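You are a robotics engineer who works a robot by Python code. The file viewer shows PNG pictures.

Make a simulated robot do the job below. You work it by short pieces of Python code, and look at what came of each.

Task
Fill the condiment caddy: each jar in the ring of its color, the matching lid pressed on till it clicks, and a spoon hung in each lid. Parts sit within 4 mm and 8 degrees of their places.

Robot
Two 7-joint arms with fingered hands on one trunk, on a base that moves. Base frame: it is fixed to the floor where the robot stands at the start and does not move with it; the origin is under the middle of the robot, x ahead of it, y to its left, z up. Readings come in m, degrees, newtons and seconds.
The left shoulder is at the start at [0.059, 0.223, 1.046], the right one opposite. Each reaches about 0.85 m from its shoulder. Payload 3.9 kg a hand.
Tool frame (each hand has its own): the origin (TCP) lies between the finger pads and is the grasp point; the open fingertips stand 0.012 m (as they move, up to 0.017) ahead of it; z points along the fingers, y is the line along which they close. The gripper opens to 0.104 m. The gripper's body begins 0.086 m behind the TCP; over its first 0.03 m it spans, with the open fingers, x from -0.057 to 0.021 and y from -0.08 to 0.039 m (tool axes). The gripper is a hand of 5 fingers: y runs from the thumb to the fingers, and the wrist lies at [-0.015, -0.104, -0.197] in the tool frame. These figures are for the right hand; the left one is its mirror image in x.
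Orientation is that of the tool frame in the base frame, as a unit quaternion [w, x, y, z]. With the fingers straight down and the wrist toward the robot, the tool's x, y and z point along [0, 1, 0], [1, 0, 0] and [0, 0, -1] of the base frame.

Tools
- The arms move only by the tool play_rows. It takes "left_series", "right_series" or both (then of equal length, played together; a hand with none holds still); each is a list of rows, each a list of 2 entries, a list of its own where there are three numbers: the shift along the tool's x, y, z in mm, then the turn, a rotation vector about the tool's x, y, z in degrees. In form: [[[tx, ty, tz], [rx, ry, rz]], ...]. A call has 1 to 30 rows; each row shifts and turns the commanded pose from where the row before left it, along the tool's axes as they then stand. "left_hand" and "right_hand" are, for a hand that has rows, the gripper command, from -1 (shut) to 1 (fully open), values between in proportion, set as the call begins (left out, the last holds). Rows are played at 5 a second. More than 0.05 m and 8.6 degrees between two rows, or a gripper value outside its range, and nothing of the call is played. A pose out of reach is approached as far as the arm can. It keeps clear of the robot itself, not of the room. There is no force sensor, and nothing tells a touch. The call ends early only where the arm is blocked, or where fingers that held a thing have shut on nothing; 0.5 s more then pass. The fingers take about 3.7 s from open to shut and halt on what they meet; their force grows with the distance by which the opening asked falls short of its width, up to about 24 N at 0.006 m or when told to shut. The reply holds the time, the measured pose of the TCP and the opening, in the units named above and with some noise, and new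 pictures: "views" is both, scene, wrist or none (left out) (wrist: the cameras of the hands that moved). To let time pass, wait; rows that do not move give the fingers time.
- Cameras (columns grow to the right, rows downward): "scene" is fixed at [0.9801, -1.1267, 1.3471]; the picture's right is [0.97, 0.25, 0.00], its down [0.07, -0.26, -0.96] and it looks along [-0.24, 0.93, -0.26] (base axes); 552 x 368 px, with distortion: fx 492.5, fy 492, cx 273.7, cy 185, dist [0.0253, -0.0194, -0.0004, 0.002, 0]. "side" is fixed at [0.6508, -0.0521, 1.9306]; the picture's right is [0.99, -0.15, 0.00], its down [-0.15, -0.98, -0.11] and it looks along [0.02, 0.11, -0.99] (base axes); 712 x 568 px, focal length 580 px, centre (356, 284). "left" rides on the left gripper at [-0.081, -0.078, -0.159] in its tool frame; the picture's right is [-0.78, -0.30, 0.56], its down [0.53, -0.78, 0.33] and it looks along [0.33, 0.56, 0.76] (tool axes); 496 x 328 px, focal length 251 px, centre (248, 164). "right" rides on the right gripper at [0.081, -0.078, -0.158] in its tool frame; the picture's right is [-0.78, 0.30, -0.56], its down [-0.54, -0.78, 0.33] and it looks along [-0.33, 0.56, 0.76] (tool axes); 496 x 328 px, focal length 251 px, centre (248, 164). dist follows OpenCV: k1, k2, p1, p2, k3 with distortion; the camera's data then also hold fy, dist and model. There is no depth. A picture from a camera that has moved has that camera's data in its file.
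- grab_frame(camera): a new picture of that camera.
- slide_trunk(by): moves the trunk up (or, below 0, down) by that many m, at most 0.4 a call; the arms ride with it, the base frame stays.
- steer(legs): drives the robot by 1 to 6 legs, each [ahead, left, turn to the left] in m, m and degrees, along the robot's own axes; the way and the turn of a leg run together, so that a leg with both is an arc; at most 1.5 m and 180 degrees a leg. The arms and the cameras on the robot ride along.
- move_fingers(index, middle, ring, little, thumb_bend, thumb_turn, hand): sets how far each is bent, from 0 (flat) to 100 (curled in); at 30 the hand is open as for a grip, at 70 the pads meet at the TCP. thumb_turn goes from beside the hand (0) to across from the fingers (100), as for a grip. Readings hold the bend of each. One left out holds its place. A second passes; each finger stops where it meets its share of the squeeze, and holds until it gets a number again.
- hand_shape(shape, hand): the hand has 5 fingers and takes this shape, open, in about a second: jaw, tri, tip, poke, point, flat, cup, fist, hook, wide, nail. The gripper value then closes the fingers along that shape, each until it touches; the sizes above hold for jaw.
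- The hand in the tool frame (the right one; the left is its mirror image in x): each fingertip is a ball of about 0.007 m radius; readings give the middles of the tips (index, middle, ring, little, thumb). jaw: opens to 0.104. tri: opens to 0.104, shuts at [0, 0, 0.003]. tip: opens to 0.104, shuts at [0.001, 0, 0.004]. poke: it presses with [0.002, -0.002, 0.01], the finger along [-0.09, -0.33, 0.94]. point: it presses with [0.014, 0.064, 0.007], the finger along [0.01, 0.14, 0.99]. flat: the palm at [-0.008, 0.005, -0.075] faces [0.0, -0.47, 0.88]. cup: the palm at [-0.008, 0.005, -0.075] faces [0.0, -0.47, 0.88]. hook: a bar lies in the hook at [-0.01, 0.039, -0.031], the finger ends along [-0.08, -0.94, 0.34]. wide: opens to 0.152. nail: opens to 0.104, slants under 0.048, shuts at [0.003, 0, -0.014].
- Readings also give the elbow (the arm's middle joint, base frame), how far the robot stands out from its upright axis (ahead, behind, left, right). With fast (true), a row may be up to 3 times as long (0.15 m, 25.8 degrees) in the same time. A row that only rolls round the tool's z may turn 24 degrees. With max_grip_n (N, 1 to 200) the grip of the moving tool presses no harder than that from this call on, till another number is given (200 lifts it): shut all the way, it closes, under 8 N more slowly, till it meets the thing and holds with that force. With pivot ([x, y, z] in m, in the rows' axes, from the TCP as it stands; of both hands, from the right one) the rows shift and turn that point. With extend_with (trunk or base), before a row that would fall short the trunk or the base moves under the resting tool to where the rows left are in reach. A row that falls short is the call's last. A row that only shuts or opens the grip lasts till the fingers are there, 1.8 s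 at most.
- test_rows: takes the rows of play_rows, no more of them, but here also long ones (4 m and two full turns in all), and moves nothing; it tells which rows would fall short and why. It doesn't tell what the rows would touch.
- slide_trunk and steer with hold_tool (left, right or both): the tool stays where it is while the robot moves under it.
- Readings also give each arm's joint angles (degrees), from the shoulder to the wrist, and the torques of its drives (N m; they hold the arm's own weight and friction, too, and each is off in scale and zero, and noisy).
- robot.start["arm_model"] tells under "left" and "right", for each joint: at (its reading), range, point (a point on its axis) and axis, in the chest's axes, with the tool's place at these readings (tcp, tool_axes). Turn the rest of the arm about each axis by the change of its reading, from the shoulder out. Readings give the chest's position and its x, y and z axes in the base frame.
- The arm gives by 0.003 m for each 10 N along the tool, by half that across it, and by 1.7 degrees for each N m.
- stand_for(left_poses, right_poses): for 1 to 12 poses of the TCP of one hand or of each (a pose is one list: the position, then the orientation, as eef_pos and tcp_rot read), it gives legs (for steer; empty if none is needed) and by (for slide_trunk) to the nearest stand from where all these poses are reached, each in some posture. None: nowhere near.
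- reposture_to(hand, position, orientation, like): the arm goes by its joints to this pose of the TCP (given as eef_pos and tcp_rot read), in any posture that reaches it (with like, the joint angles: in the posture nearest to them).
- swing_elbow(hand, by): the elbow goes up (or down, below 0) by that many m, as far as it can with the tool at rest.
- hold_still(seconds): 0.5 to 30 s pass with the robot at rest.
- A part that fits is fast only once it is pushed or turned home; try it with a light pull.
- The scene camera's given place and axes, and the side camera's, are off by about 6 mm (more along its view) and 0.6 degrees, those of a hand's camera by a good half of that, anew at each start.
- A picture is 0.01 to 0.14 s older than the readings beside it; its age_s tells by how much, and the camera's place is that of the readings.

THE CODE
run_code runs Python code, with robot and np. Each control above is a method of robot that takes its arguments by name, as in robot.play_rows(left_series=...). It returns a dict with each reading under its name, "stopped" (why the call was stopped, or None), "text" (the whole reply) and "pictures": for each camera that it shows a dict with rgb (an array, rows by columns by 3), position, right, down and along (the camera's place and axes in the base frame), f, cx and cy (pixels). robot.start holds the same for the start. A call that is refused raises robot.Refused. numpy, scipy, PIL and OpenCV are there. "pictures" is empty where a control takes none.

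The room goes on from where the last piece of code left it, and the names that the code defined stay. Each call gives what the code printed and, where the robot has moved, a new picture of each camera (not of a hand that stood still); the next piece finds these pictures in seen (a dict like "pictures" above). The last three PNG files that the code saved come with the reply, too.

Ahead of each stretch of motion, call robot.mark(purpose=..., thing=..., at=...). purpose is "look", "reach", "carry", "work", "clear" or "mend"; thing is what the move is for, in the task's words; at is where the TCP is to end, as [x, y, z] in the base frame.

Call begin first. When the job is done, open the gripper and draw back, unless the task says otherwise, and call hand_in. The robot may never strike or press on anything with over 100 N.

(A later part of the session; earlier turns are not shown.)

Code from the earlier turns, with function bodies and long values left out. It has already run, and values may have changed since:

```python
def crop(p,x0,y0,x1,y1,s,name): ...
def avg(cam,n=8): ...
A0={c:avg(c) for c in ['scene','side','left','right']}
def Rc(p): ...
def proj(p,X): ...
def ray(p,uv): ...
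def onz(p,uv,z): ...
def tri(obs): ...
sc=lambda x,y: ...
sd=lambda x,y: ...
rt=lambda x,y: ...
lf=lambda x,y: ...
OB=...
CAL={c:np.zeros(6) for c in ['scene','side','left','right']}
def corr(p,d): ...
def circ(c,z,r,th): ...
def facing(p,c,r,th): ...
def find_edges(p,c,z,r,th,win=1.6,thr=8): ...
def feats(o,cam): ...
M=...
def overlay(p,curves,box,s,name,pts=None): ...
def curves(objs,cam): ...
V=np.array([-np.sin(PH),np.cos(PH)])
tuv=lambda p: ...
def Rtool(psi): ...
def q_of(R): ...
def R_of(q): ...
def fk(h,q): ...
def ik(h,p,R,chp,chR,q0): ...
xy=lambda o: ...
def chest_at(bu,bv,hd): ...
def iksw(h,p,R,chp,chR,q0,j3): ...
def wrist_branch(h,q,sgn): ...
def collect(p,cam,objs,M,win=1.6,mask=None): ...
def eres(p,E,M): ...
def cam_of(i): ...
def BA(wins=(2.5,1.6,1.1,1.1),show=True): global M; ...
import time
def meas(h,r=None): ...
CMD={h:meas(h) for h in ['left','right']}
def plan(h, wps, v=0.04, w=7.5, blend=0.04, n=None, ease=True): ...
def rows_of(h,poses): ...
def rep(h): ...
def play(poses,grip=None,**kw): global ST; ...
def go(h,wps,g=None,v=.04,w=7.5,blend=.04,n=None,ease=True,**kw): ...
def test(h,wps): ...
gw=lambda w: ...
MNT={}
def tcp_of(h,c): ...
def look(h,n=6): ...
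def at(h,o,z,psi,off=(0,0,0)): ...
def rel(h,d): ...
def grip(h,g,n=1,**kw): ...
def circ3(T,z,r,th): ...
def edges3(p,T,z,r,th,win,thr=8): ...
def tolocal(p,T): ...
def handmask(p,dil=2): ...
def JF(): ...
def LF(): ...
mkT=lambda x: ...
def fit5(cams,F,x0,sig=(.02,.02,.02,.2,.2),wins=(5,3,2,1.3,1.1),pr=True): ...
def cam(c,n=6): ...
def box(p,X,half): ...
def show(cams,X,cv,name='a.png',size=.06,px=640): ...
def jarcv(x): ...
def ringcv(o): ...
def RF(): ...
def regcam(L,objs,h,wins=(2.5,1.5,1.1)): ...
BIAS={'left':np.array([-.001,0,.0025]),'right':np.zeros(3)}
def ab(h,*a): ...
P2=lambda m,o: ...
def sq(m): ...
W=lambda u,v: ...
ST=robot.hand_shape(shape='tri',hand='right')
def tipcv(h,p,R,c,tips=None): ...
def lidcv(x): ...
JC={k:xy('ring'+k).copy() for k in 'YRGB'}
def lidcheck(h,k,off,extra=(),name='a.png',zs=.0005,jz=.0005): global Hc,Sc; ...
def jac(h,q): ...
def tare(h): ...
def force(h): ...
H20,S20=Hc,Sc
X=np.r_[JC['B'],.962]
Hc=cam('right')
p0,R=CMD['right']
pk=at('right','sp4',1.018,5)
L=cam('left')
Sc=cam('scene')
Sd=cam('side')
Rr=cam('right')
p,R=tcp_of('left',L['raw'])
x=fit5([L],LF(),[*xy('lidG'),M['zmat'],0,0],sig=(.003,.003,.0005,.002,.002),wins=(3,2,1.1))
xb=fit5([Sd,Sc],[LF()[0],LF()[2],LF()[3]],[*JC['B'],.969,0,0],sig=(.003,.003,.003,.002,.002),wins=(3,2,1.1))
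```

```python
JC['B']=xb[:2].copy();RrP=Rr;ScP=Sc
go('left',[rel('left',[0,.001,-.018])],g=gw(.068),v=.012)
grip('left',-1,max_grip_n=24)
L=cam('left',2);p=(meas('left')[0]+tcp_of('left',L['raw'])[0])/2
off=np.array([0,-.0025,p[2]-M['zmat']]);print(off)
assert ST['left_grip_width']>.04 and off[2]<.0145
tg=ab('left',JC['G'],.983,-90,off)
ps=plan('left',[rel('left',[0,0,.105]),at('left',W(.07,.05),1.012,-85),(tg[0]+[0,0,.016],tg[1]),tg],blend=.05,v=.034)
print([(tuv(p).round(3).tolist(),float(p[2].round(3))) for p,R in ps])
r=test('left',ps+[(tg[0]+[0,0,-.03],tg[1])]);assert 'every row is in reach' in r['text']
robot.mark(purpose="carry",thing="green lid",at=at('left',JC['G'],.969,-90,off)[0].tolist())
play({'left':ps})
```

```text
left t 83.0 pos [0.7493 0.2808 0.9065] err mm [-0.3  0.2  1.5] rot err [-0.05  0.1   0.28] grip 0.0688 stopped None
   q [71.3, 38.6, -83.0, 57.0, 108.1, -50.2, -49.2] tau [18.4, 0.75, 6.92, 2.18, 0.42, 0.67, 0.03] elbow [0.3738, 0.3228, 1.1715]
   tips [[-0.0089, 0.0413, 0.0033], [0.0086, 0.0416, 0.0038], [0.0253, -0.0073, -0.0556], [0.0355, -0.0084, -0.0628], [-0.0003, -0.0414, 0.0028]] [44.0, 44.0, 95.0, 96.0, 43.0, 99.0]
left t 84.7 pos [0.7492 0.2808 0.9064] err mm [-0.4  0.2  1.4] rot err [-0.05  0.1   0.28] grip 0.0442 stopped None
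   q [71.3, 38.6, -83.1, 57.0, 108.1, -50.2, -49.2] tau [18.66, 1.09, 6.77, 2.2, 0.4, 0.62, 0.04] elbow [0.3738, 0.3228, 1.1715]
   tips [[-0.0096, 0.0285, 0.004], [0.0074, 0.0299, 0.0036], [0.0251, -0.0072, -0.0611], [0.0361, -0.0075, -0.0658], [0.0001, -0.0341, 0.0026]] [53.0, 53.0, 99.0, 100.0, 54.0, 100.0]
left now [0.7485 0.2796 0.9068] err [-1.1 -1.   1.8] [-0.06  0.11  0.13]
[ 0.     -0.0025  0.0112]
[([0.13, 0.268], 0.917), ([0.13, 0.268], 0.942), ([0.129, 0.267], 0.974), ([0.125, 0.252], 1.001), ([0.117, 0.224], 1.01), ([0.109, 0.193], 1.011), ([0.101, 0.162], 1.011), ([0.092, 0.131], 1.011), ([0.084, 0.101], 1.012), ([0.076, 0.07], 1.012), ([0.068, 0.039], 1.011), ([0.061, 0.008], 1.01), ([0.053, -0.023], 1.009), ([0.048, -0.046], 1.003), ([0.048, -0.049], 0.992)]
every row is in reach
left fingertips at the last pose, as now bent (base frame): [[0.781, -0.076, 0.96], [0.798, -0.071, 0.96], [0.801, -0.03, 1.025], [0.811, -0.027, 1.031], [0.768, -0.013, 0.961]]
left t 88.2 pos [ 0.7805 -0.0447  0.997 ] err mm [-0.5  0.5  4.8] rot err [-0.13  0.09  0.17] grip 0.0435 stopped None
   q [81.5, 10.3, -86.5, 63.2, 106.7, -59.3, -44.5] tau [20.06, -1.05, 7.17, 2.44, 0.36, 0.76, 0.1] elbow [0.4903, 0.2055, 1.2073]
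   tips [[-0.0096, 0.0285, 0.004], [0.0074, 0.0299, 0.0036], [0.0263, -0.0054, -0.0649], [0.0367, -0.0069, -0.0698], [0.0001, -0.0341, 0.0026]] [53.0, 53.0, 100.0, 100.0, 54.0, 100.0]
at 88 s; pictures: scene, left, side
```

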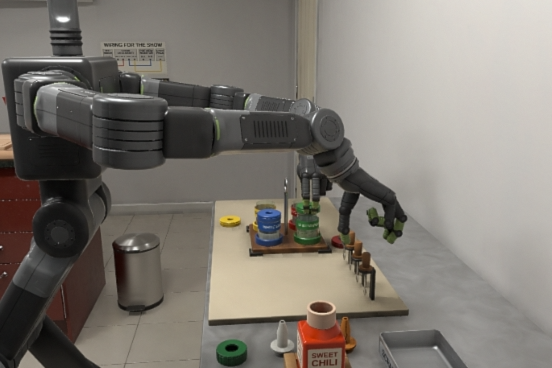

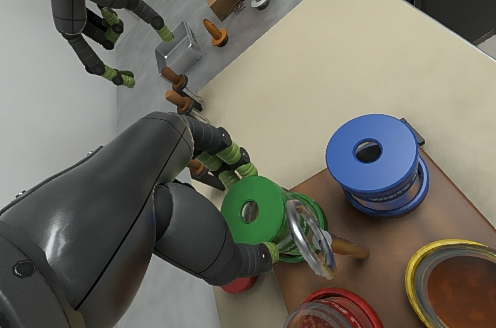

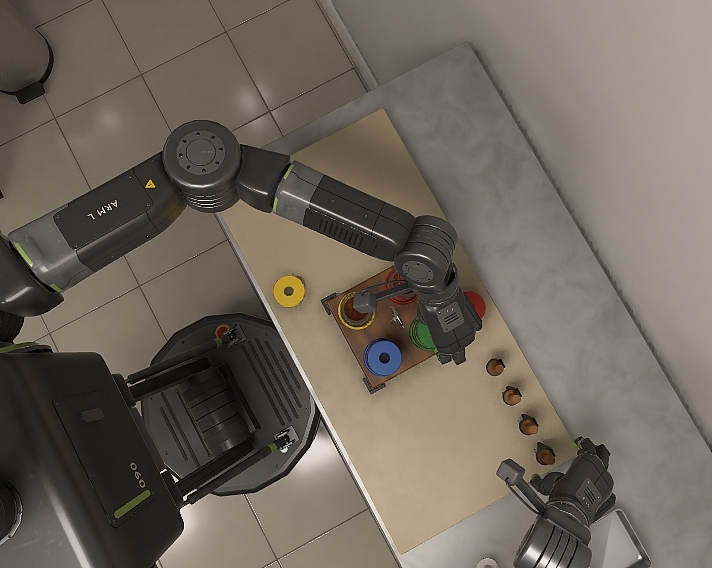

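```python
xl,xj=lidcheck('left','G',off)
```

```text
left now [ 0.7807 -0.0453  0.9958] err [-0.3 -0.1  3.6] [-0.18  0.18  0.26]
fit [ 0.7796 -0.0437  0.9847] tilt [-0.2 -0.2] sd [0.3 0.3 0.5] [1.4 1.1] n 54 med 0.2
  lid in tool [-0.0004 -0.0019  0.0111]
fit [ 0.7795 -0.0436  0.9849] tilt [ 0.  -0.1] sd [0.3 0.3 0.4] [1.2 0.9] n 81 med 0.18
fit [ 0.78   -0.0441  0.9117] tilt [0. 0.] sd [0.3 0.3 0.5] [0.1 0.1] n 33 med 0.32
fit [ 0.7802 -0.0443  0.9116] tilt [ 0. -0.] sd [0.3 0.3 0.3] [0.1 0.1] n 57 med 0.32
  lid-jar mm [-0.4  0.4 73. ] [-0.7  0.7 73.3] jar-ring [ 1.1 -0.6] [ 1.3 -0.8]
at 88 s; pictures: a.png, b.png
```

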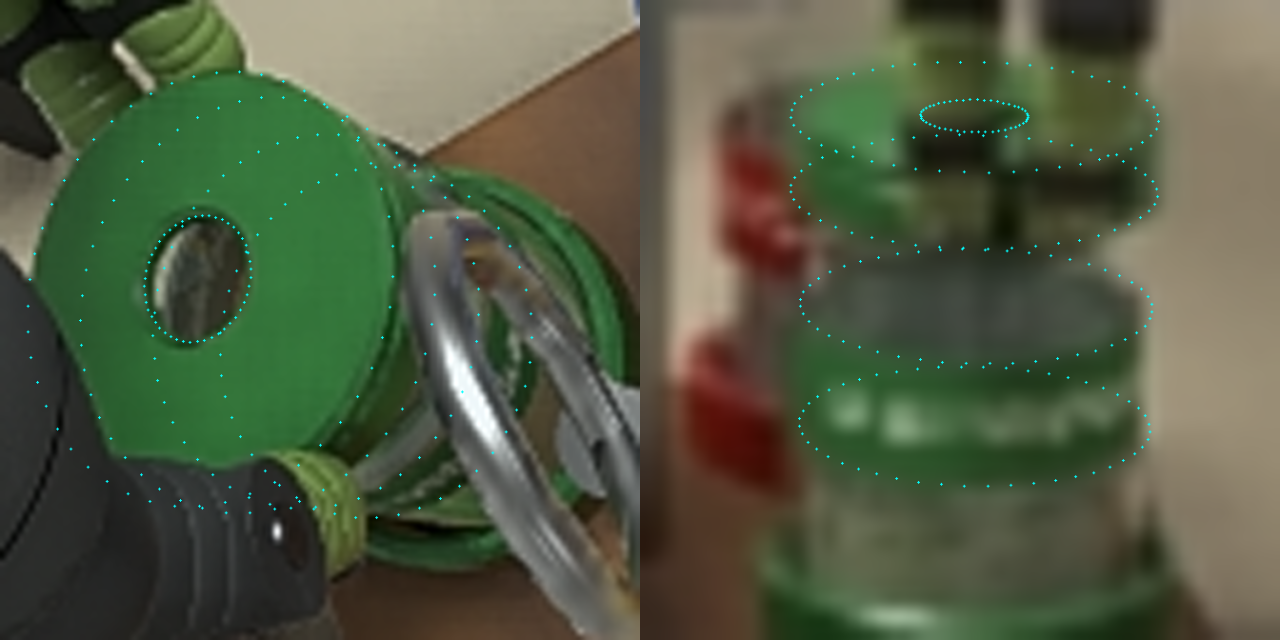

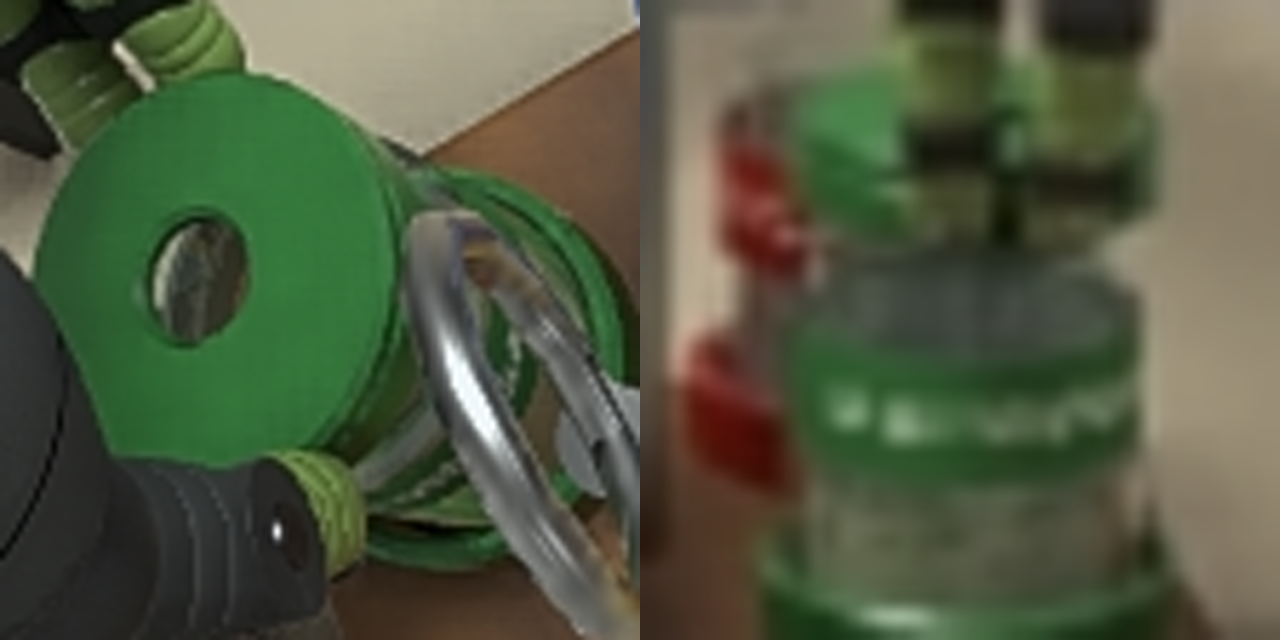

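```python
def seat(h,k,dxy,dz,name):
    global H20,S20
    tare(h)
    go(h,[rel(h,[dxy[0],dxy[1],-dz])],v=.005)
    F=force(h)
    if F[2]>5: print('early contact');return False
    robot.mark(purpose="work",thing=name,at=rel(h,[0,0,-.002])[0].tolist())
    tare(h)
    go(h,[rel(h,[0,0,-.013])],n=4,ease=False)
    force(h);H20=cam(h,3);S20=cam('scene',3)
    show([H20,S20],np.r_[JC[k],.962],[],'a.png',size=.05);return True
seat('left','G',(-.0007,0),.013,'green lid')
```

```text
left t 90.1 pos [ 0.7796 -0.0452  0.9815] err mm [-0.7 -0.   2.3] rot err [-0.13  0.09  0.28] grip 0.0435 stopped None
   q [80.0, 9.9, -86.7, 62.5, 106.0, -58.4, -45.3] tau [18.6, -1.83, 6.9, 1.8, 0.17, 0.77, -0.01] elbow [0.4894, 0.203, 1.2]
   tips [[-0.0096, 0.0285, 0.004], [0.0082, 0.029, 0.0046], [0.0263, -0.0054, -0.0649], [0.0367, -0.0069, -0.0698], [-0.0017, -0.0329, 0.0038]] [53.0, 53.0, 100.0, 100.0, 54.0, 100.0]
   force on hand [-1.   0.6  2.5]
left t 91.5 pos [ 0.7799 -0.0463  0.9785] err mm [-0.4 -1.1 12.3] rot err [ 0.04 -0.23  0.04] grip 0.0443 stopped None
   q [79.5, 9.4, -86.4, 61.5, 105.6, -58.4, -46.2] tau [10.71, -0.9, 0.7, 0.38, -1.2, 0.06, -0.22] elbow [0.493, 0.201, 1.1959]
   tips [[-0.0096, 0.028, 0.0031], [0.0072, 0.029, 0.0031], [0.0263, -0.0054, -0.0649], [0.0367, -0.0069, -0.0698], [-0.0009, -0.0349, 0.0028]] [54.0, 54.0, 100.0, 100.0, 55.0, 100.0]
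   force on hand [-1.8  0.3 16.9]
left now [ 0.7788 -0.0478  0.9781] err [-1.5 -2.6 11.9] [ 0.08 -0.09 -0.03]
at 91 s; pictures: scene, left, side, a.png
```

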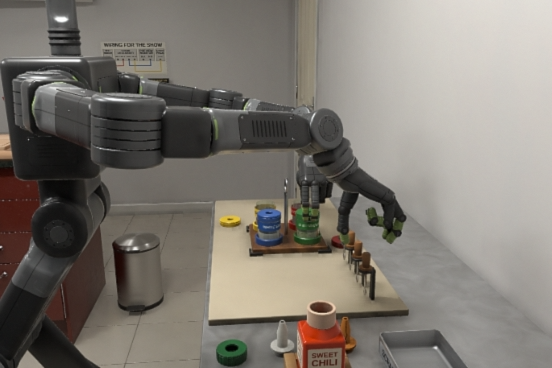

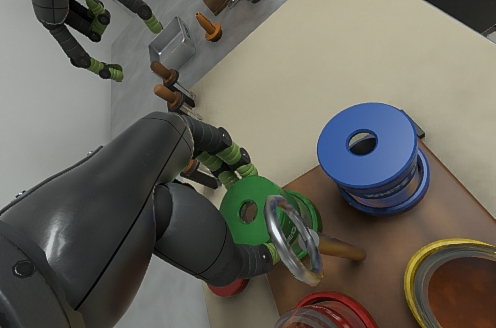

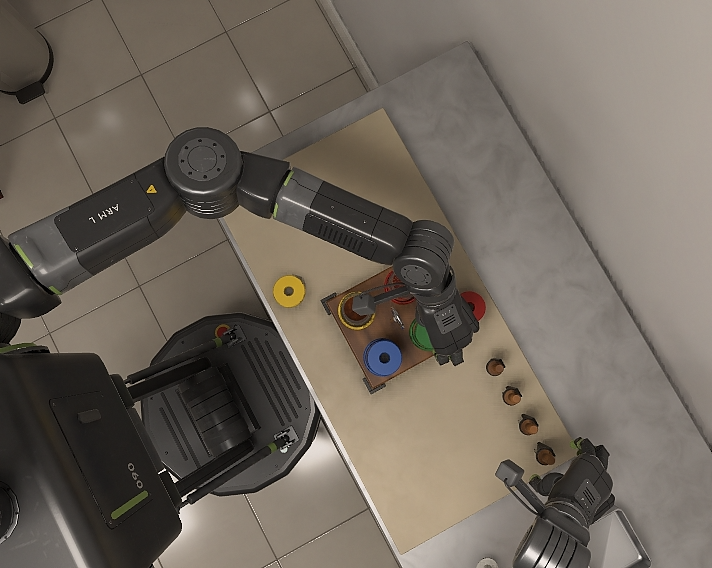

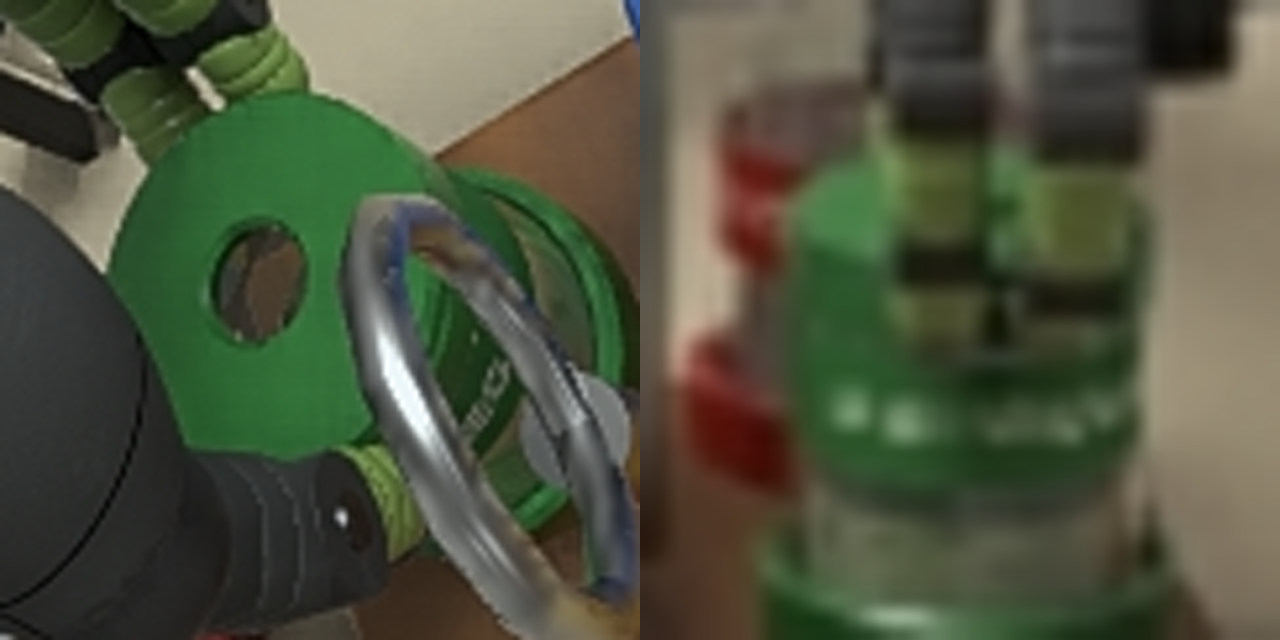

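```python
def pull(h,k,z):
    p0,R=CMD[h]
    go(h,[([p0[0],p0[1],z],R)],n=3,ease=False)
    force(h);time.sleep(.3)
    Hc=cam(h);Sc=cam('scene');X=np.r_[JC[k],.962]
    show([S20,Sc],X,[],'a.png',size=.05);show([H20,Hc],X,[],'b.png',size=.05)
pull('left','G',.983)
```

```text
left t 92.5 pos [ 0.7791 -0.0436  0.9827] err mm [-1.2  1.6 -0.3] rot err [ 0.34  0.06 -0.19] grip 0.0438 stopped None
   q [80.0, 10.1, -86.2, 62.9, 105.2, -59.0, -45.2] tau [20.88, -1.72, 7.93, 2.1, 0.53, 0.7, 0.02] elbow [0.4893, 0.2038, 1.1985]
   tips [[-0.0089, 0.0271, 0.0045], [0.0072, 0.029, 0.0031], [0.0263, -0.0054, -0.0649], [0.0367, -0.0069, -0.0698], [-0.0009, -0.0349, 0.0028]] [54.0, 54.0, 100.0, 100.0, 55.0, 100.0]
   force on hand [ 1.4 -0.9 -4.4]
left now [ 0.7802 -0.045   0.9826] err [-0.1  0.1 -0.4] [ 0.27  0.11 -0.11]
at 93 s; pictures: scene, left, side, a.png, b.png
```

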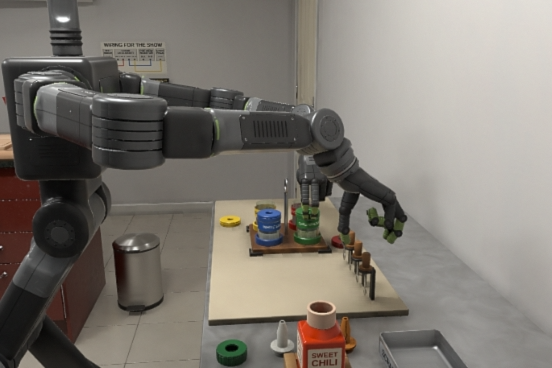

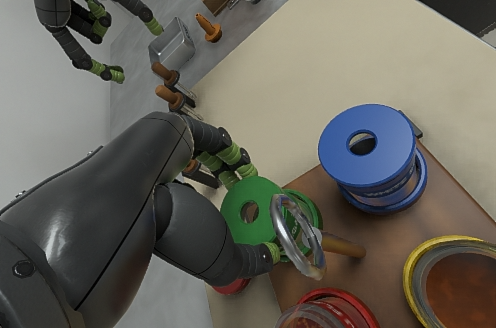

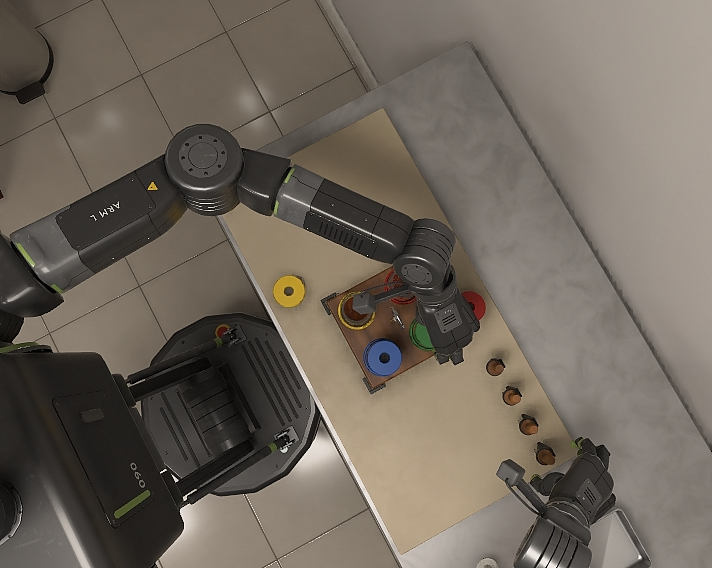

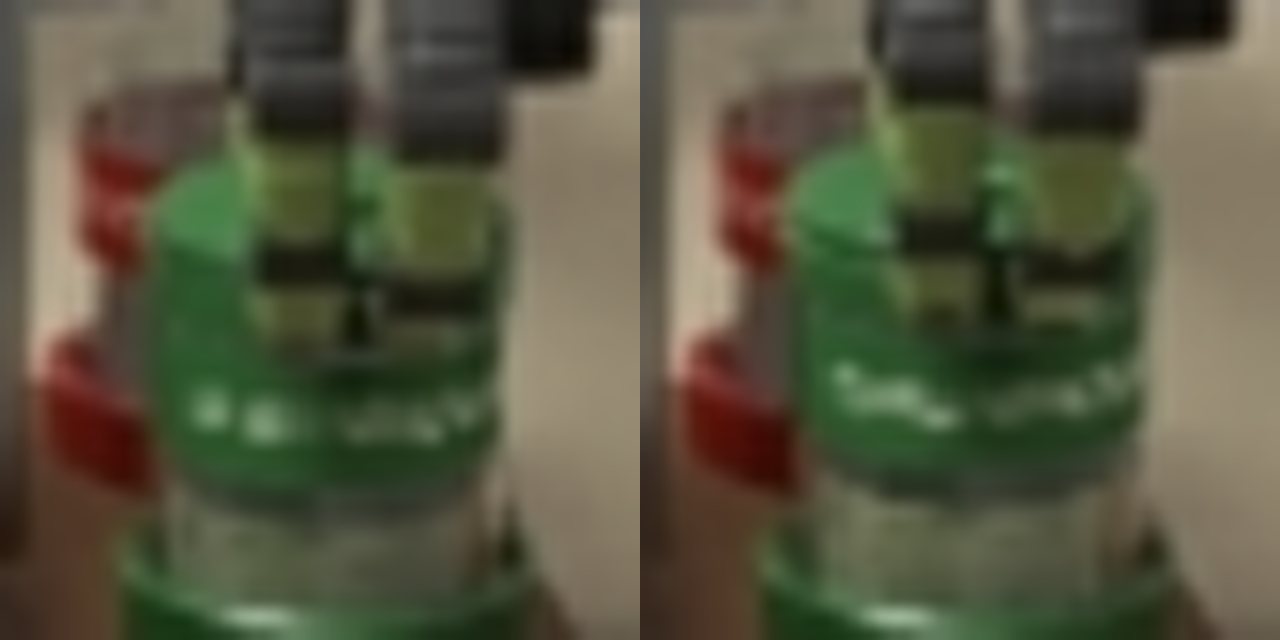

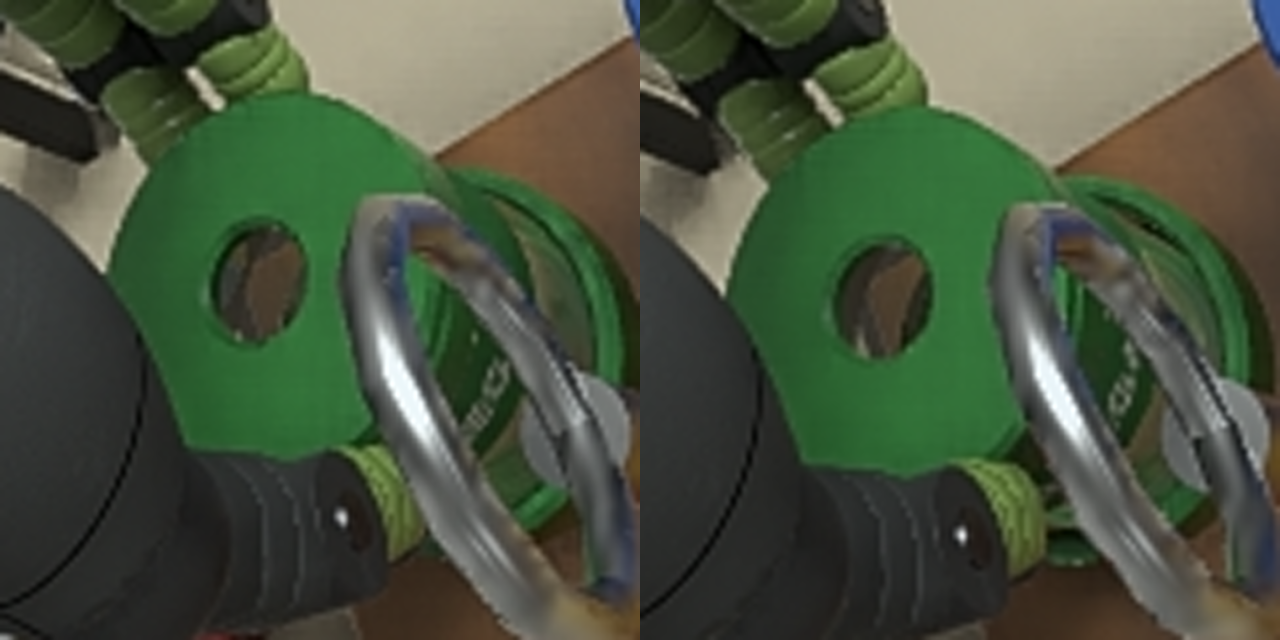

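```python
Cs=corr(A0['side'],CAL['side']);CC=np.mean([xy('ring'+k) for k in 'YRGB'],0)
print('board',[tuv(onz(Cs,(310+a/7,240+b/7),.910)).round(4) for a,b in [(712,112),(118,435),(443,1033),(1040,705)]])
print('brk',[tuv(onz(Cs,(310+a/7,240+b/7),.905)).round(4) for a,b in [(1022,618),(1076,715)]])
print('handle',[tuv(onz(Cs,(310+a/7,240+b/7),1.036)).round(4) for a,b in [(570,470),(657,620)]])
print('top',tri([(corr(A0['scene'],CAL['scene']),np.array([235+617/12,172+65/12])),(Cs,np.array([310+617/7,240+545/7]))]))
print('lidR',tuv(xy('lidR')))
print(proj(Cs,A0['left']['position']),proj(Cs,A0['left']['position']-.015*A0['left']['along']),proj(Cs,A0['right']['position']-.015*A0['right']['along']))
a=np.linspace(0,2*np.pi,40);POST=np.r_[np.c_[CC+np.outer(.018*np.cos(a),V),1.036+.018*np.sin(a)],np.c_[np.tile(CC,(20,1)),np.linspace(.91,1.018,20)]]
def seg(a,b,n=12): return np.linspace(a,b,n)
for psi in [-30,-35,-40,-45]:
    p,R=at('left','lidR',.9068,psi,(0,-.002,0));cb=MNT['left'][0]-.015*MNT['left'][1][:,2]
    d=lambda X:np.linalg.norm((np.atleast_2d(X)@R.T+p)[:,None]-POST,axis=2).min()-.003
    print(psi,'cam',round(d(cb)-.022,3),'rod',round(d(seg(cb,[.01,-.085,-.17]))-.006,3),'wrist',round(d([.015,-.104,-.197])-.058,3),'thumb',tuv(p+R@[0,-.0425,0]).round(4))
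```

```text
board [array([0.0872, 0.0858]), array([-0.0849,  0.0853]), array([-0.0843, -0.0847]), array([ 0.0863, -0.085 ])]
brk [array([ 0.094 , -0.0641]), array([ 0.0939, -0.0919])]
handle [array([0.0002, 0.019 ]), array([ 0.0011, -0.0192])]
top (array([ 0.7207, -0.0166,  1.0552]), [[-0.3, 0.0], [0.4, -0.2]])
lidR [ 0.1336 -0.0434]
[[123.6022  93.9379]] [[112.8544  94.7533]] [[173.4169 413.5488]]
-30 cam 0.045 rod 0.046 wrist 0.014 thumb [ 0.0985 -0.0231]
-35 cam 0.036 rod 0.042 wrist 0.019 thumb [ 0.1004 -0.0201]
-40 cam 0.028 rod 0.038 wrist 0.026 thumb [ 0.1025 -0.0173]
-45 cam 0.02 rod 0.034 wrist 0.033 thumb [ 0.1049 -0.0147]
at 93 s; pictures: none, as the robot has not moved
```

```python
p0,R=CMD['left']
go('left',[([p0[0],p0[1]-.0003,.976],R)],n=2,ease=False)
wp=[rel('left',[0,0,.036]),at('left','lidR',1.008,-50,(0,-.002,0)),at('left','lidR',.975,-41,(0,-.002,0)),ab('left','lidR',.93,-41,(0,-.002,0))]
ps=plan('left',wp,blend=.02,v=.03)
print([(tuv(p).round(3).tolist(),float(p[2].round(3))) for p,R in ps])
r=test('left',ps+[ab('left','lidR',.9068,-41,(0,-.002,0))]);assert 'every row is in reach' in r['text']
robot.mark(purpose="clear",thing="green lid",at=wp[0][0].tolist())
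grip('left',gw(.069))
robot.mark(purpose="reach",thing="red lid",at=at('left','lidR',.9068,-41)[0].tolist())
play({'left':ps})
```

```text
left t 93.4 pos [ 0.7803 -0.0446  0.9805] err mm [0.  0.9 4.5] rot err [ 0.13 -0.09 -0.08] grip 0.0438 stopped None
   q [80.5, 9.7, -87.8, 62.1, 106.9, -57.9, -46.1] tau [16.31, -2.14, 5.37, 1.82, 0.17, 0.21, -0.01] elbow [0.4931, 0.2047, 1.2055]
   tips [[-0.0089, 0.0271, 0.0045], [0.0072, 0.029, 0.0031], [0.0263, -0.0054, -0.0649], [0.0367, -0.0069, -0.0698], [-0.0009, -0.0349, 0.0028]] [54.0, 54.0, 100.0, 100.0, 55.0, 100.0]
[([0.046, -0.048], 0.987), ([0.05, -0.048], 1.008), ([0.066, -0.048], 1.011), ([0.082, -0.047], 1.01), ([0.098, -0.046], 1.01), ([0.114, -0.046], 1.009), ([0.129, -0.045], 1.007), ([0.135, -0.045], 0.99), ([0.135, -0.045], 0.961), ([0.136, -0.044], 0.939), ([0.136, -0.044], 0.928)]
every row is in reach
left fingertips at the last pose, as now bent (base frame): [[0.885, -0.029, 0.903], [0.892, -0.014, 0.904], [0.867, 0.015, 0.972], [0.87, 0.026, 0.977], [0.829, 0.001, 0.904]]
left t 95.0 pos [ 0.7793 -0.0454  0.9774] err mm [-1.   0.1  1.4] rot err [ 0.21  0.15 -0.19] grip 0.0688 stopped None
   q [80.2, 9.7, -87.9, 62.2, 106.8, -57.8, -46.2] tau [19.72, -1.28, 7.21, 2.18, 0.39, 0.66, 0.06] elbow [0.4928, 0.2043, 1.1985]
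   tips [[-0.0093, 0.0411, 0.004], [0.0079, 0.0423, 0.0032], [0.0247, -0.0066, -0.0567], [0.0358, -0.0102, -0.0635], [0.0008, -0.0437, 0.0032]] [44.0, 44.0, 96.0, 97.0, 43.0, 99.0]
left t 97.7 pos [ 0.8633 -0.0115  0.931 ] err mm [-0.2 -0.5  3. ] rot err [ 0.15  0.38 -0.03] grip 0.0688 stopped None
   q [82.7, 3.2, -103.2, 53.1, 83.4, -38.5, 14.4] tau [20.99, -1.09, 6.23, 1.03, -0.22, 0.88, 0.09] elbow [0.5055, 0.1684, 1.2073]
   tips [[-0.0093, 0.0411, 0.004], [0.0079, 0.0423, 0.0032], [0.0249, -0.0074, -0.0551], [0.0357, -0.0087, -0.0611], [0.0008, -0.0437, 0.0032]] [44.0, 44.0, 95.0, 96.0, 43.0, 99.0]
at 98 s; pictures: scene, left, side
```

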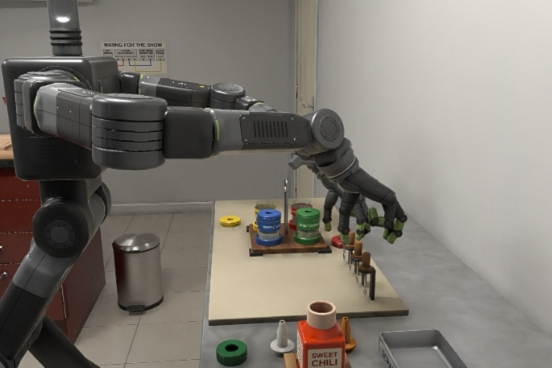

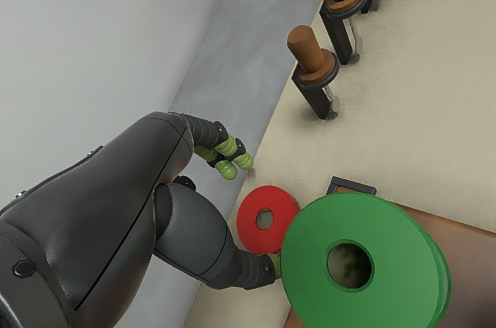

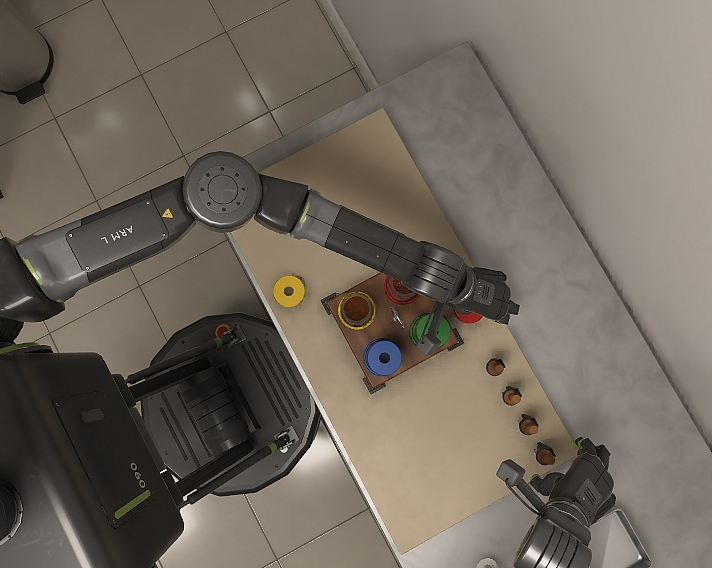

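```python
L=cam('left');Sc=cam('scene');Sd=cam('side')
p,R=tcp_of('left',L['raw'])
x=fit5([L],LF(),[*xy('lidR'),M['zmat'],0,0],sig=(.003,.003,.0005,.002,.002),wins=(3,2,1.1));print(xy('lidR'),'in tool',R.T@(x[:3]-p))
crop(Sc,220,110,400,270,6,'a.png');crop(Sd,320,220,520,400,5,'b.png')
```

```text
left now [ 0.864  -0.014   0.9295] err [ 0.5 -3.   1.5] [ 0.04  0.35 -0.05]
fit [ 0.8613 -0.0123  0.8952] tilt [-0.  0.] sd [0.3 0.2 0.4] [0.1 0.1] n 103 med 0.17
[ 0.8605 -0.011 ] in tool [ 0.0007 -0.003   0.0344]
at 98 s; pictures: a.png, b.png
```

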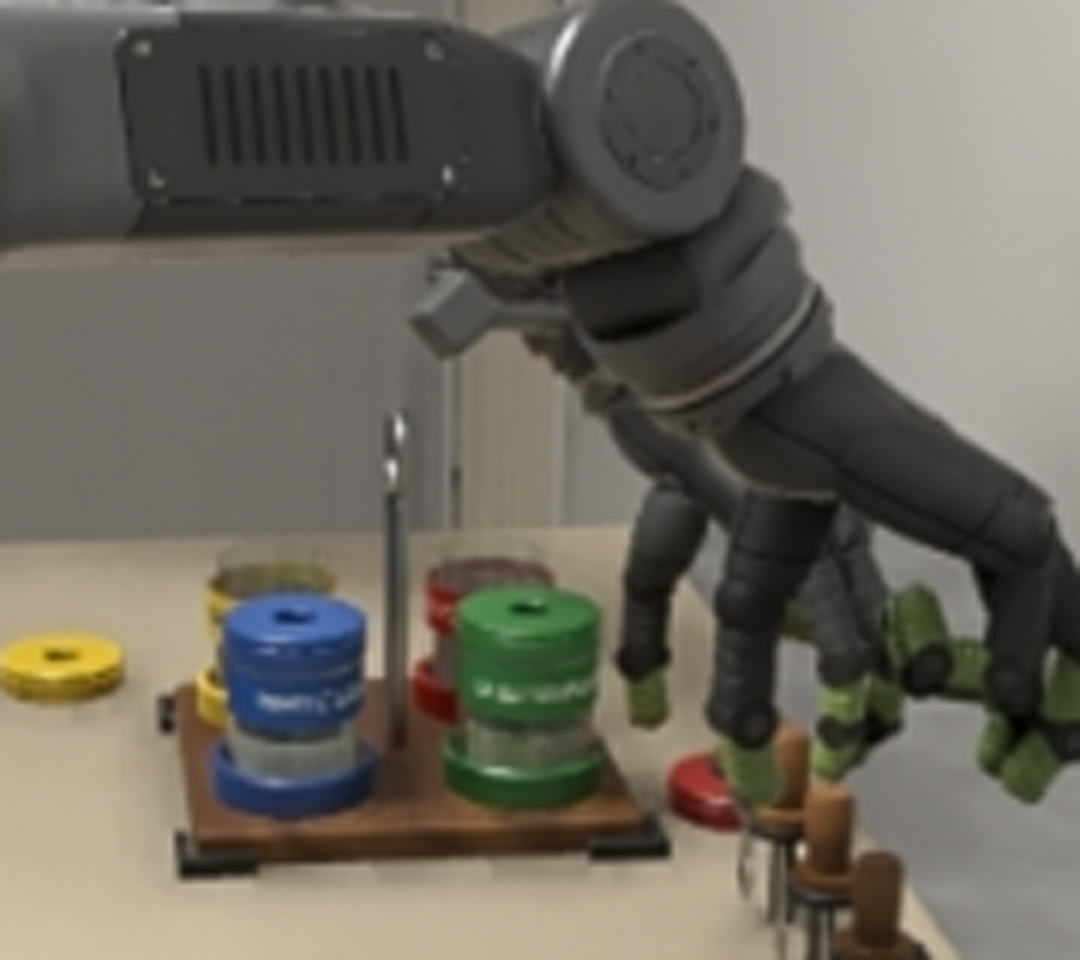

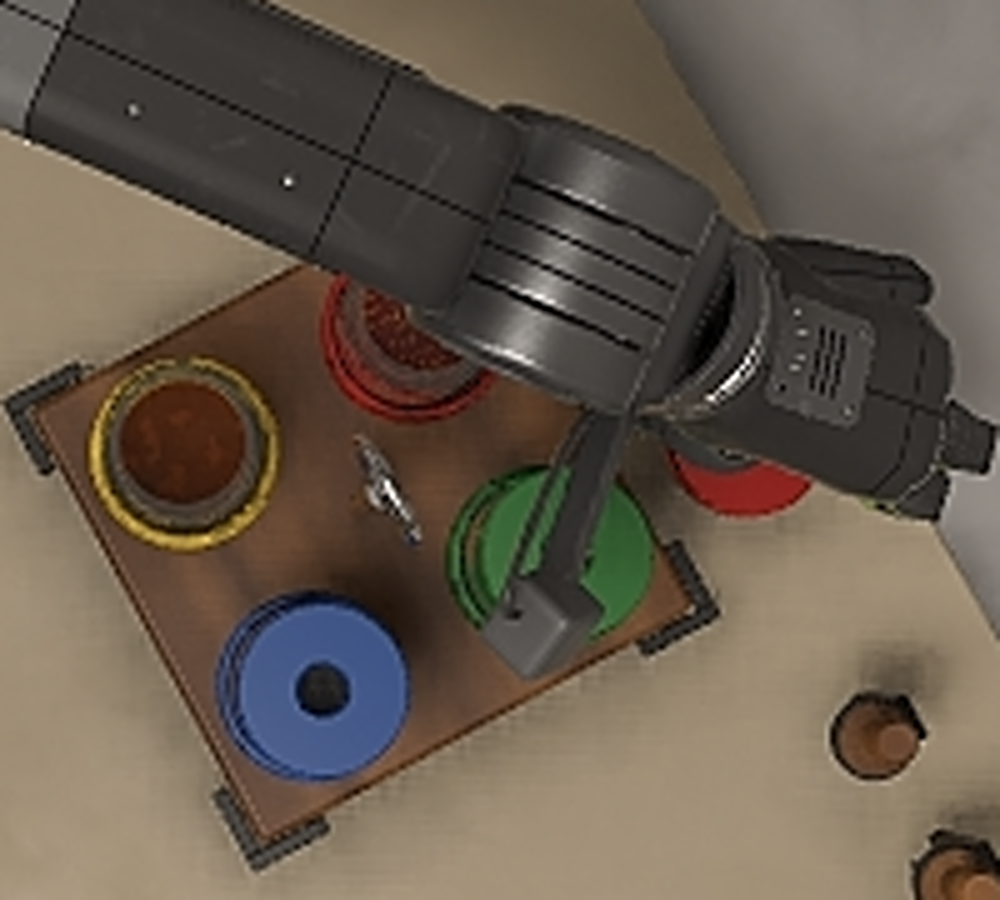

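```python
LG=L
go('left',[rel('left',[-.0003,0,-.0232])],v=.013)
grip('left',-1,max_grip_n=24)
L=cam('left',2);p=(meas('left')[0]+tcp_of('left',L['raw'])[0])/2
off=np.array([0,-.002,p[2]-M['zmat']]);print(off)
assert ST['left_grip_width']>.04 and off[2]<.0145
JC['R']=xy('ringR')+[-.0006,.0005]
tg=ab('left',JC['R'],.983,-45,off)
ps=plan('left',[rel('left',[0,0,.107]),(tg[0]+[0,0,.017],tg[1]),tg],blend=.04,v=.03)
print([(tuv(p).round(3).tolist(),float(p[2].round(3))) for p,R in ps])
robot.mark(purpose="carry",thing="red lid",at=at('left',JC['R'],.969,-45,off)[0].tolist())
play({'left':ps})
```

```text
left t 98.9 pos [ 0.865  -0.0119  0.9072] err mm [ 1.8 -0.9  2.4] rot err [ 0.15  0.38 -0.03] grip 0.0688 stopped None
   q [79.9, 2.0, -103.0, 50.0, 82.8, -36.9, 12.5] tau [20.47, -1.44, 5.78, 1.17, -0.24, 0.95, 0.1] elbow [0.5046, 0.1642, 1.1932]
   tips [[-0.0093, 0.0411, 0.004], [0.0079, 0.0423, 0.0032], [0.0249, -0.0074, -0.0551], [0.0357, -0.0087, -0.0611], [0.0008, -0.0437, 0.0032]] [44.0, 44.0, 95.0, 96.0, 43.0, 99.0]
left t 100.6 pos [ 0.865  -0.0117  0.9072] err mm [ 1.8 -0.7  2.4] rot err [ 0.15  0.38 -0.03] grip 0.0451 stopped None
   q [79.9, 2.0, -103.0, 50.0, 82.8, -36.9, 12.6] tau [20.52, -1.76, 6.1, 0.97, -0.11, 0.8, 0.02] elbow [0.5073, 0.1643, 1.1943]
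   tips [[-0.0092, 0.0291, 0.0042], [0.0088, 0.0305, 0.0025], [0.025, -0.0073, -0.0613], [0.0348, -0.0071, -0.0662], [0.0004, -0.0343, 0.0028]] [53.0, 53.0, 99.0, 100.0, 54.0, 100.0]
left now [ 0.8628 -0.0125  0.9076] err [-0.4 -1.5  2.8] [ 0.1   0.36 -0.05]
[ 0.    -0.002  0.012]
[([0.136, -0.044], 0.915), ([0.136, -0.044], 0.937), ([0.136, -0.044], 0.964), ([0.134, -0.042], 0.991), ([0.12, -0.028], 1.009), ([0.101, -0.009], 1.011), ([0.082, 0.011], 1.011), ([0.063, 0.031], 1.01), ([0.049, 0.045], 1.003), ([0.048, 0.045], 0.993)]
left t 103.2 pos [0.748  0.0439 0.9962] err mm [-2.2  0.6  3.2] rot err [ 0.25  0.03 -0.  ] grip 0.0442 stopped None
   q [92.9, 28.2, -105.1, 93.1, 74.5, -42.1, 28.4] tau [18.61, -0.94, 8.13, 0.9, -0.2, 0.72, 0.01] elbow [0.4353, 0.2907, 1.2657]
   tips [[-0.0092, 0.0291, 0.0042], [0.0092, 0.03, 0.004], [0.0253, -0.0048, -0.0646], [0.037, -0.0054, -0.0699], [0.0004, -0.0332, 0.0024]] [53.0, 53.0, 100.0, 100.0, 55.0, 100.0]
at 103 s; pictures: scene, left, side
```

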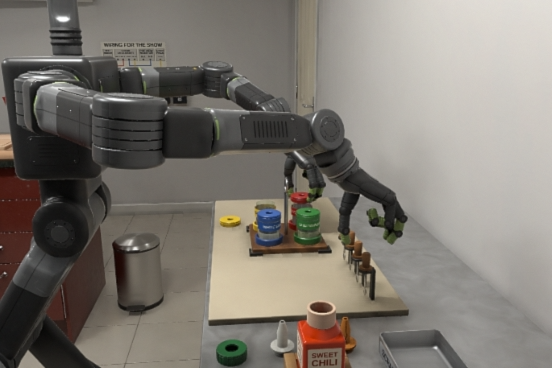

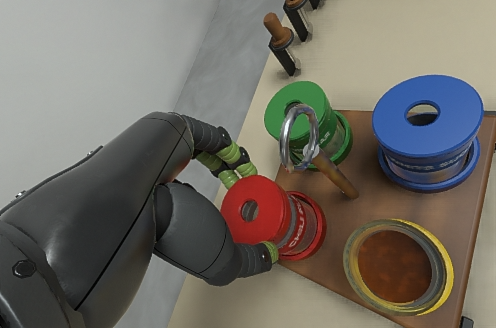

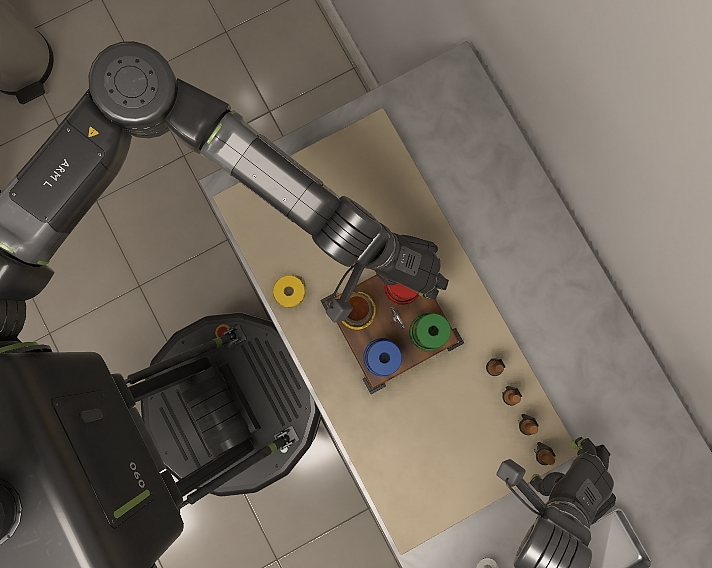

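```python
xl,xj=lidcheck('left','R',off)
```

```text
left now [0.748  0.0425 0.9955] err [-2.1 -0.7  2.5] [0.14 0.27 0.04]
fit [0.7471 0.0428 0.9836] tilt [ 0.3 -0.1] sd [0.4 0.3 0.4] [1.5 0.9] n 76 med 0.17
  lid in tool [-0.0002 -0.0009  0.0119]
fit [0.7472 0.0429 0.9835] tilt [0.8 0. ] sd [0.3 0.2 0.4] [1.  0.7] n 125 med 0.2
fit [0.7476 0.0433 0.9117] tilt [0. 0.] sd [0.3 0.4 0.5] [0.1 0.1] n 39 med 0.36
fit [0.7475 0.0441 0.9118] tilt [0. 0.] sd [0.2 0.2 0.4] [0.1 0.1] n 71 med 0.16
  lid-jar mm [-0.5 -0.5 71.9] [-0.4 -1.2 71.7] jar-ring [-0.1  0.4] [-0.2  1.2]
at 103 s; pictures: a.png, b.png
```

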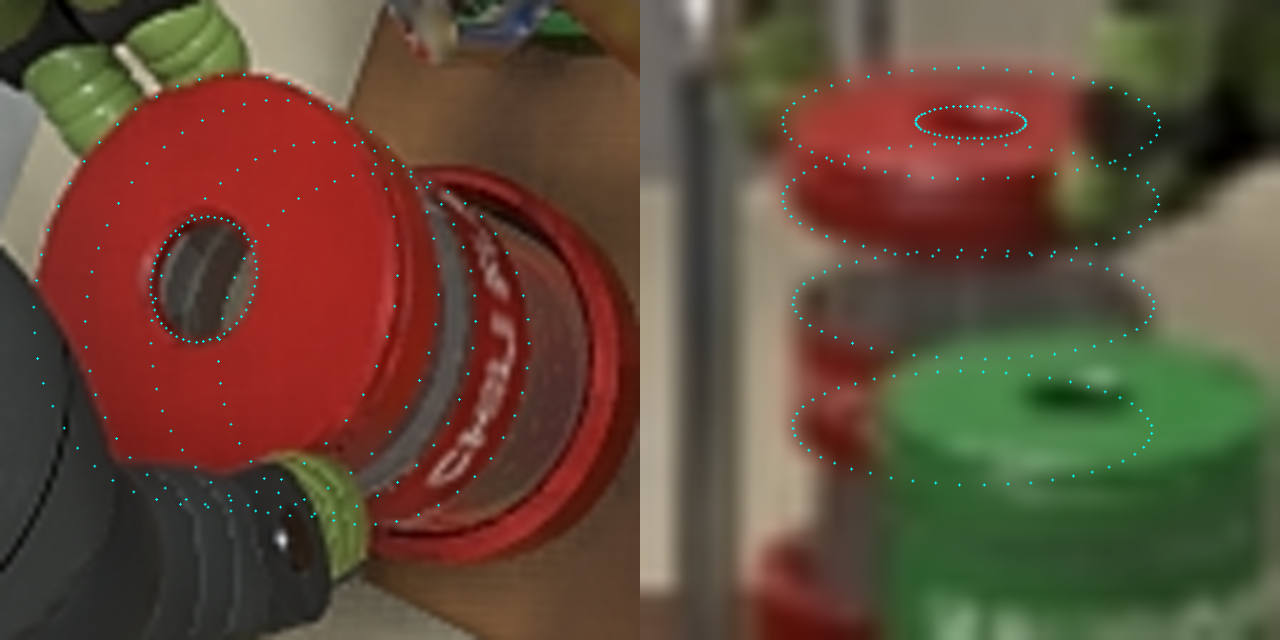

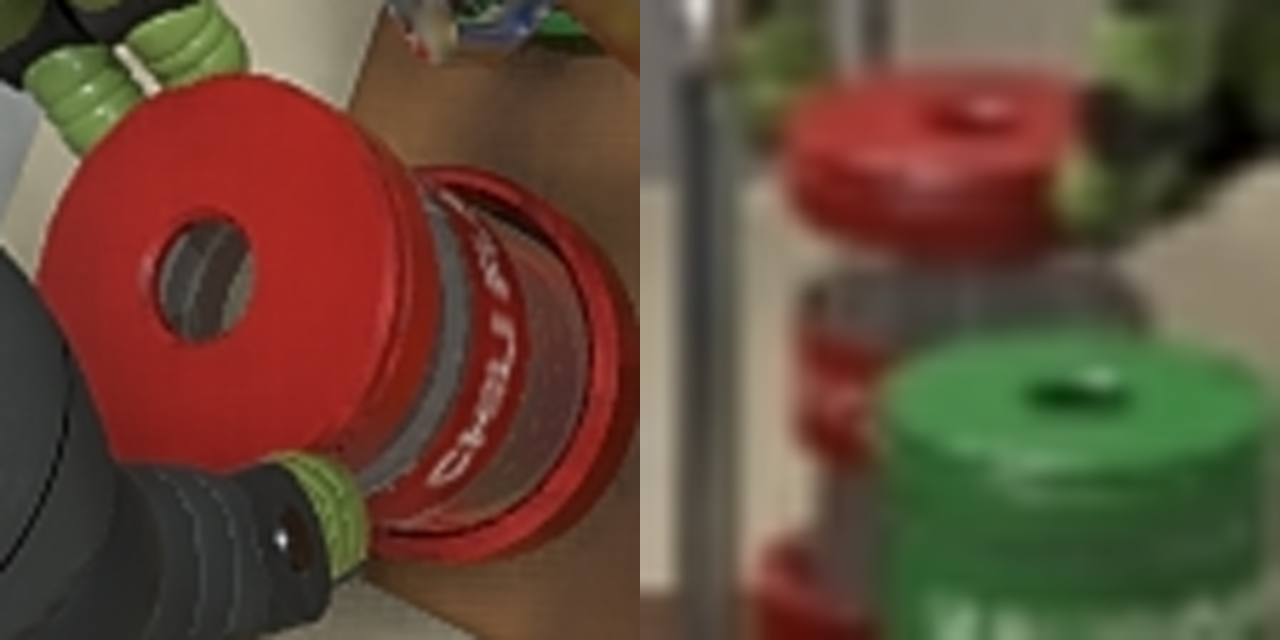

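```python
LR=Hc
if seat('left','R',(0,.0008),.0125,'red lid'):
    print(meas('left')[0][2]-off[2])
    if meas('left')[0][2]-off[2]<.9692: pull('left','R',.9835)
```

```text
left t 104.6 pos [0.749  0.0436 0.9808] err mm [-1.2 -0.5  0.3] rot err [ 0.1   0.06 -0.  ] grip 0.0442 stopped None
   q [91.5, 28.0, -105.5, 92.3, 73.2, -41.1, 28.5] tau [17.9, -0.51, 7.8, 0.99, -0.34, 0.81, 0.08] elbow [0.4333, 0.2914, 1.2586]
   tips [[-0.0092, 0.0291, 0.0042], [0.0092, 0.03, 0.004], [0.0253, -0.0048, -0.0646], [0.037, -0.0054, -0.0699], [0.0004, -0.0332, 0.0024]] [53.0, 53.0, 100.0, 100.0, 55.0, 100.0]
   force on hand [-1.3  0.4  1.6]
left t 105.8 pos [0.751  0.0451 0.979 ] err mm [ 0.8  1.  11.5] rot err [-0.04 -0.16 -0.16] grip 0.0442 stopped None
   q [90.7, 27.7, -105.3, 91.5, 72.7, -40.5, 28.2] tau [10.28, -1.64, 2.55, 0.21, -0.36, -0.21, -0.12] elbow [0.4357, 0.2883, 1.2542]
   tips [[-0.0092, 0.0278, 0.0041], [0.009, 0.0285, 0.003], [0.0253, -0.0048, -0.0646], [0.037, -0.0054, -0.0699], [-0.0003, -0.0355, 0.0033]] [54.0, 54.0, 100.0, 100.0, 55.0, 100.0]
   force on hand [-4.1  1.  16.1]
left now [0.75   0.0422 0.9793] err [-0.2 -1.8 11.8] [ 0.06 -0.23 -0.09]
0.9670135223431172
left t 106.9 pos [0.7494 0.0447 0.9851] err mm [-0.8  0.6  1.6] rot err [ 0.04  0.16 -0.07] grip 0.0428 stopped None
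   q [92.3, 28.0, -106.1, 92.5, 73.8, -40.8, 28.7] tau [19.01, -0.46, 8.47, 1.0, -0.32, 0.78, 0.07] elbow [0.4328, 0.2891, 1.2648]
   tips [[-0.0087, 0.0302, 0.0041], [0.0095, 0.0299, 0.0041], [0.025, -0.0042, -0.0649], [0.037, -0.0054, -0.0699], [0.0002, -0.0342, 0.003]] [53.0, 52.0, 100.0, 100.0, 55.0, 100.0]
   force on hand [ 1.2 -0.7 -2.5]
left now [0.7503 0.044  0.9849] err [ 0.1 -0.1  1.4] [0.25 0.24 0.02]
at 107 s; pictures: scene, left, side, a.png, b.png
```

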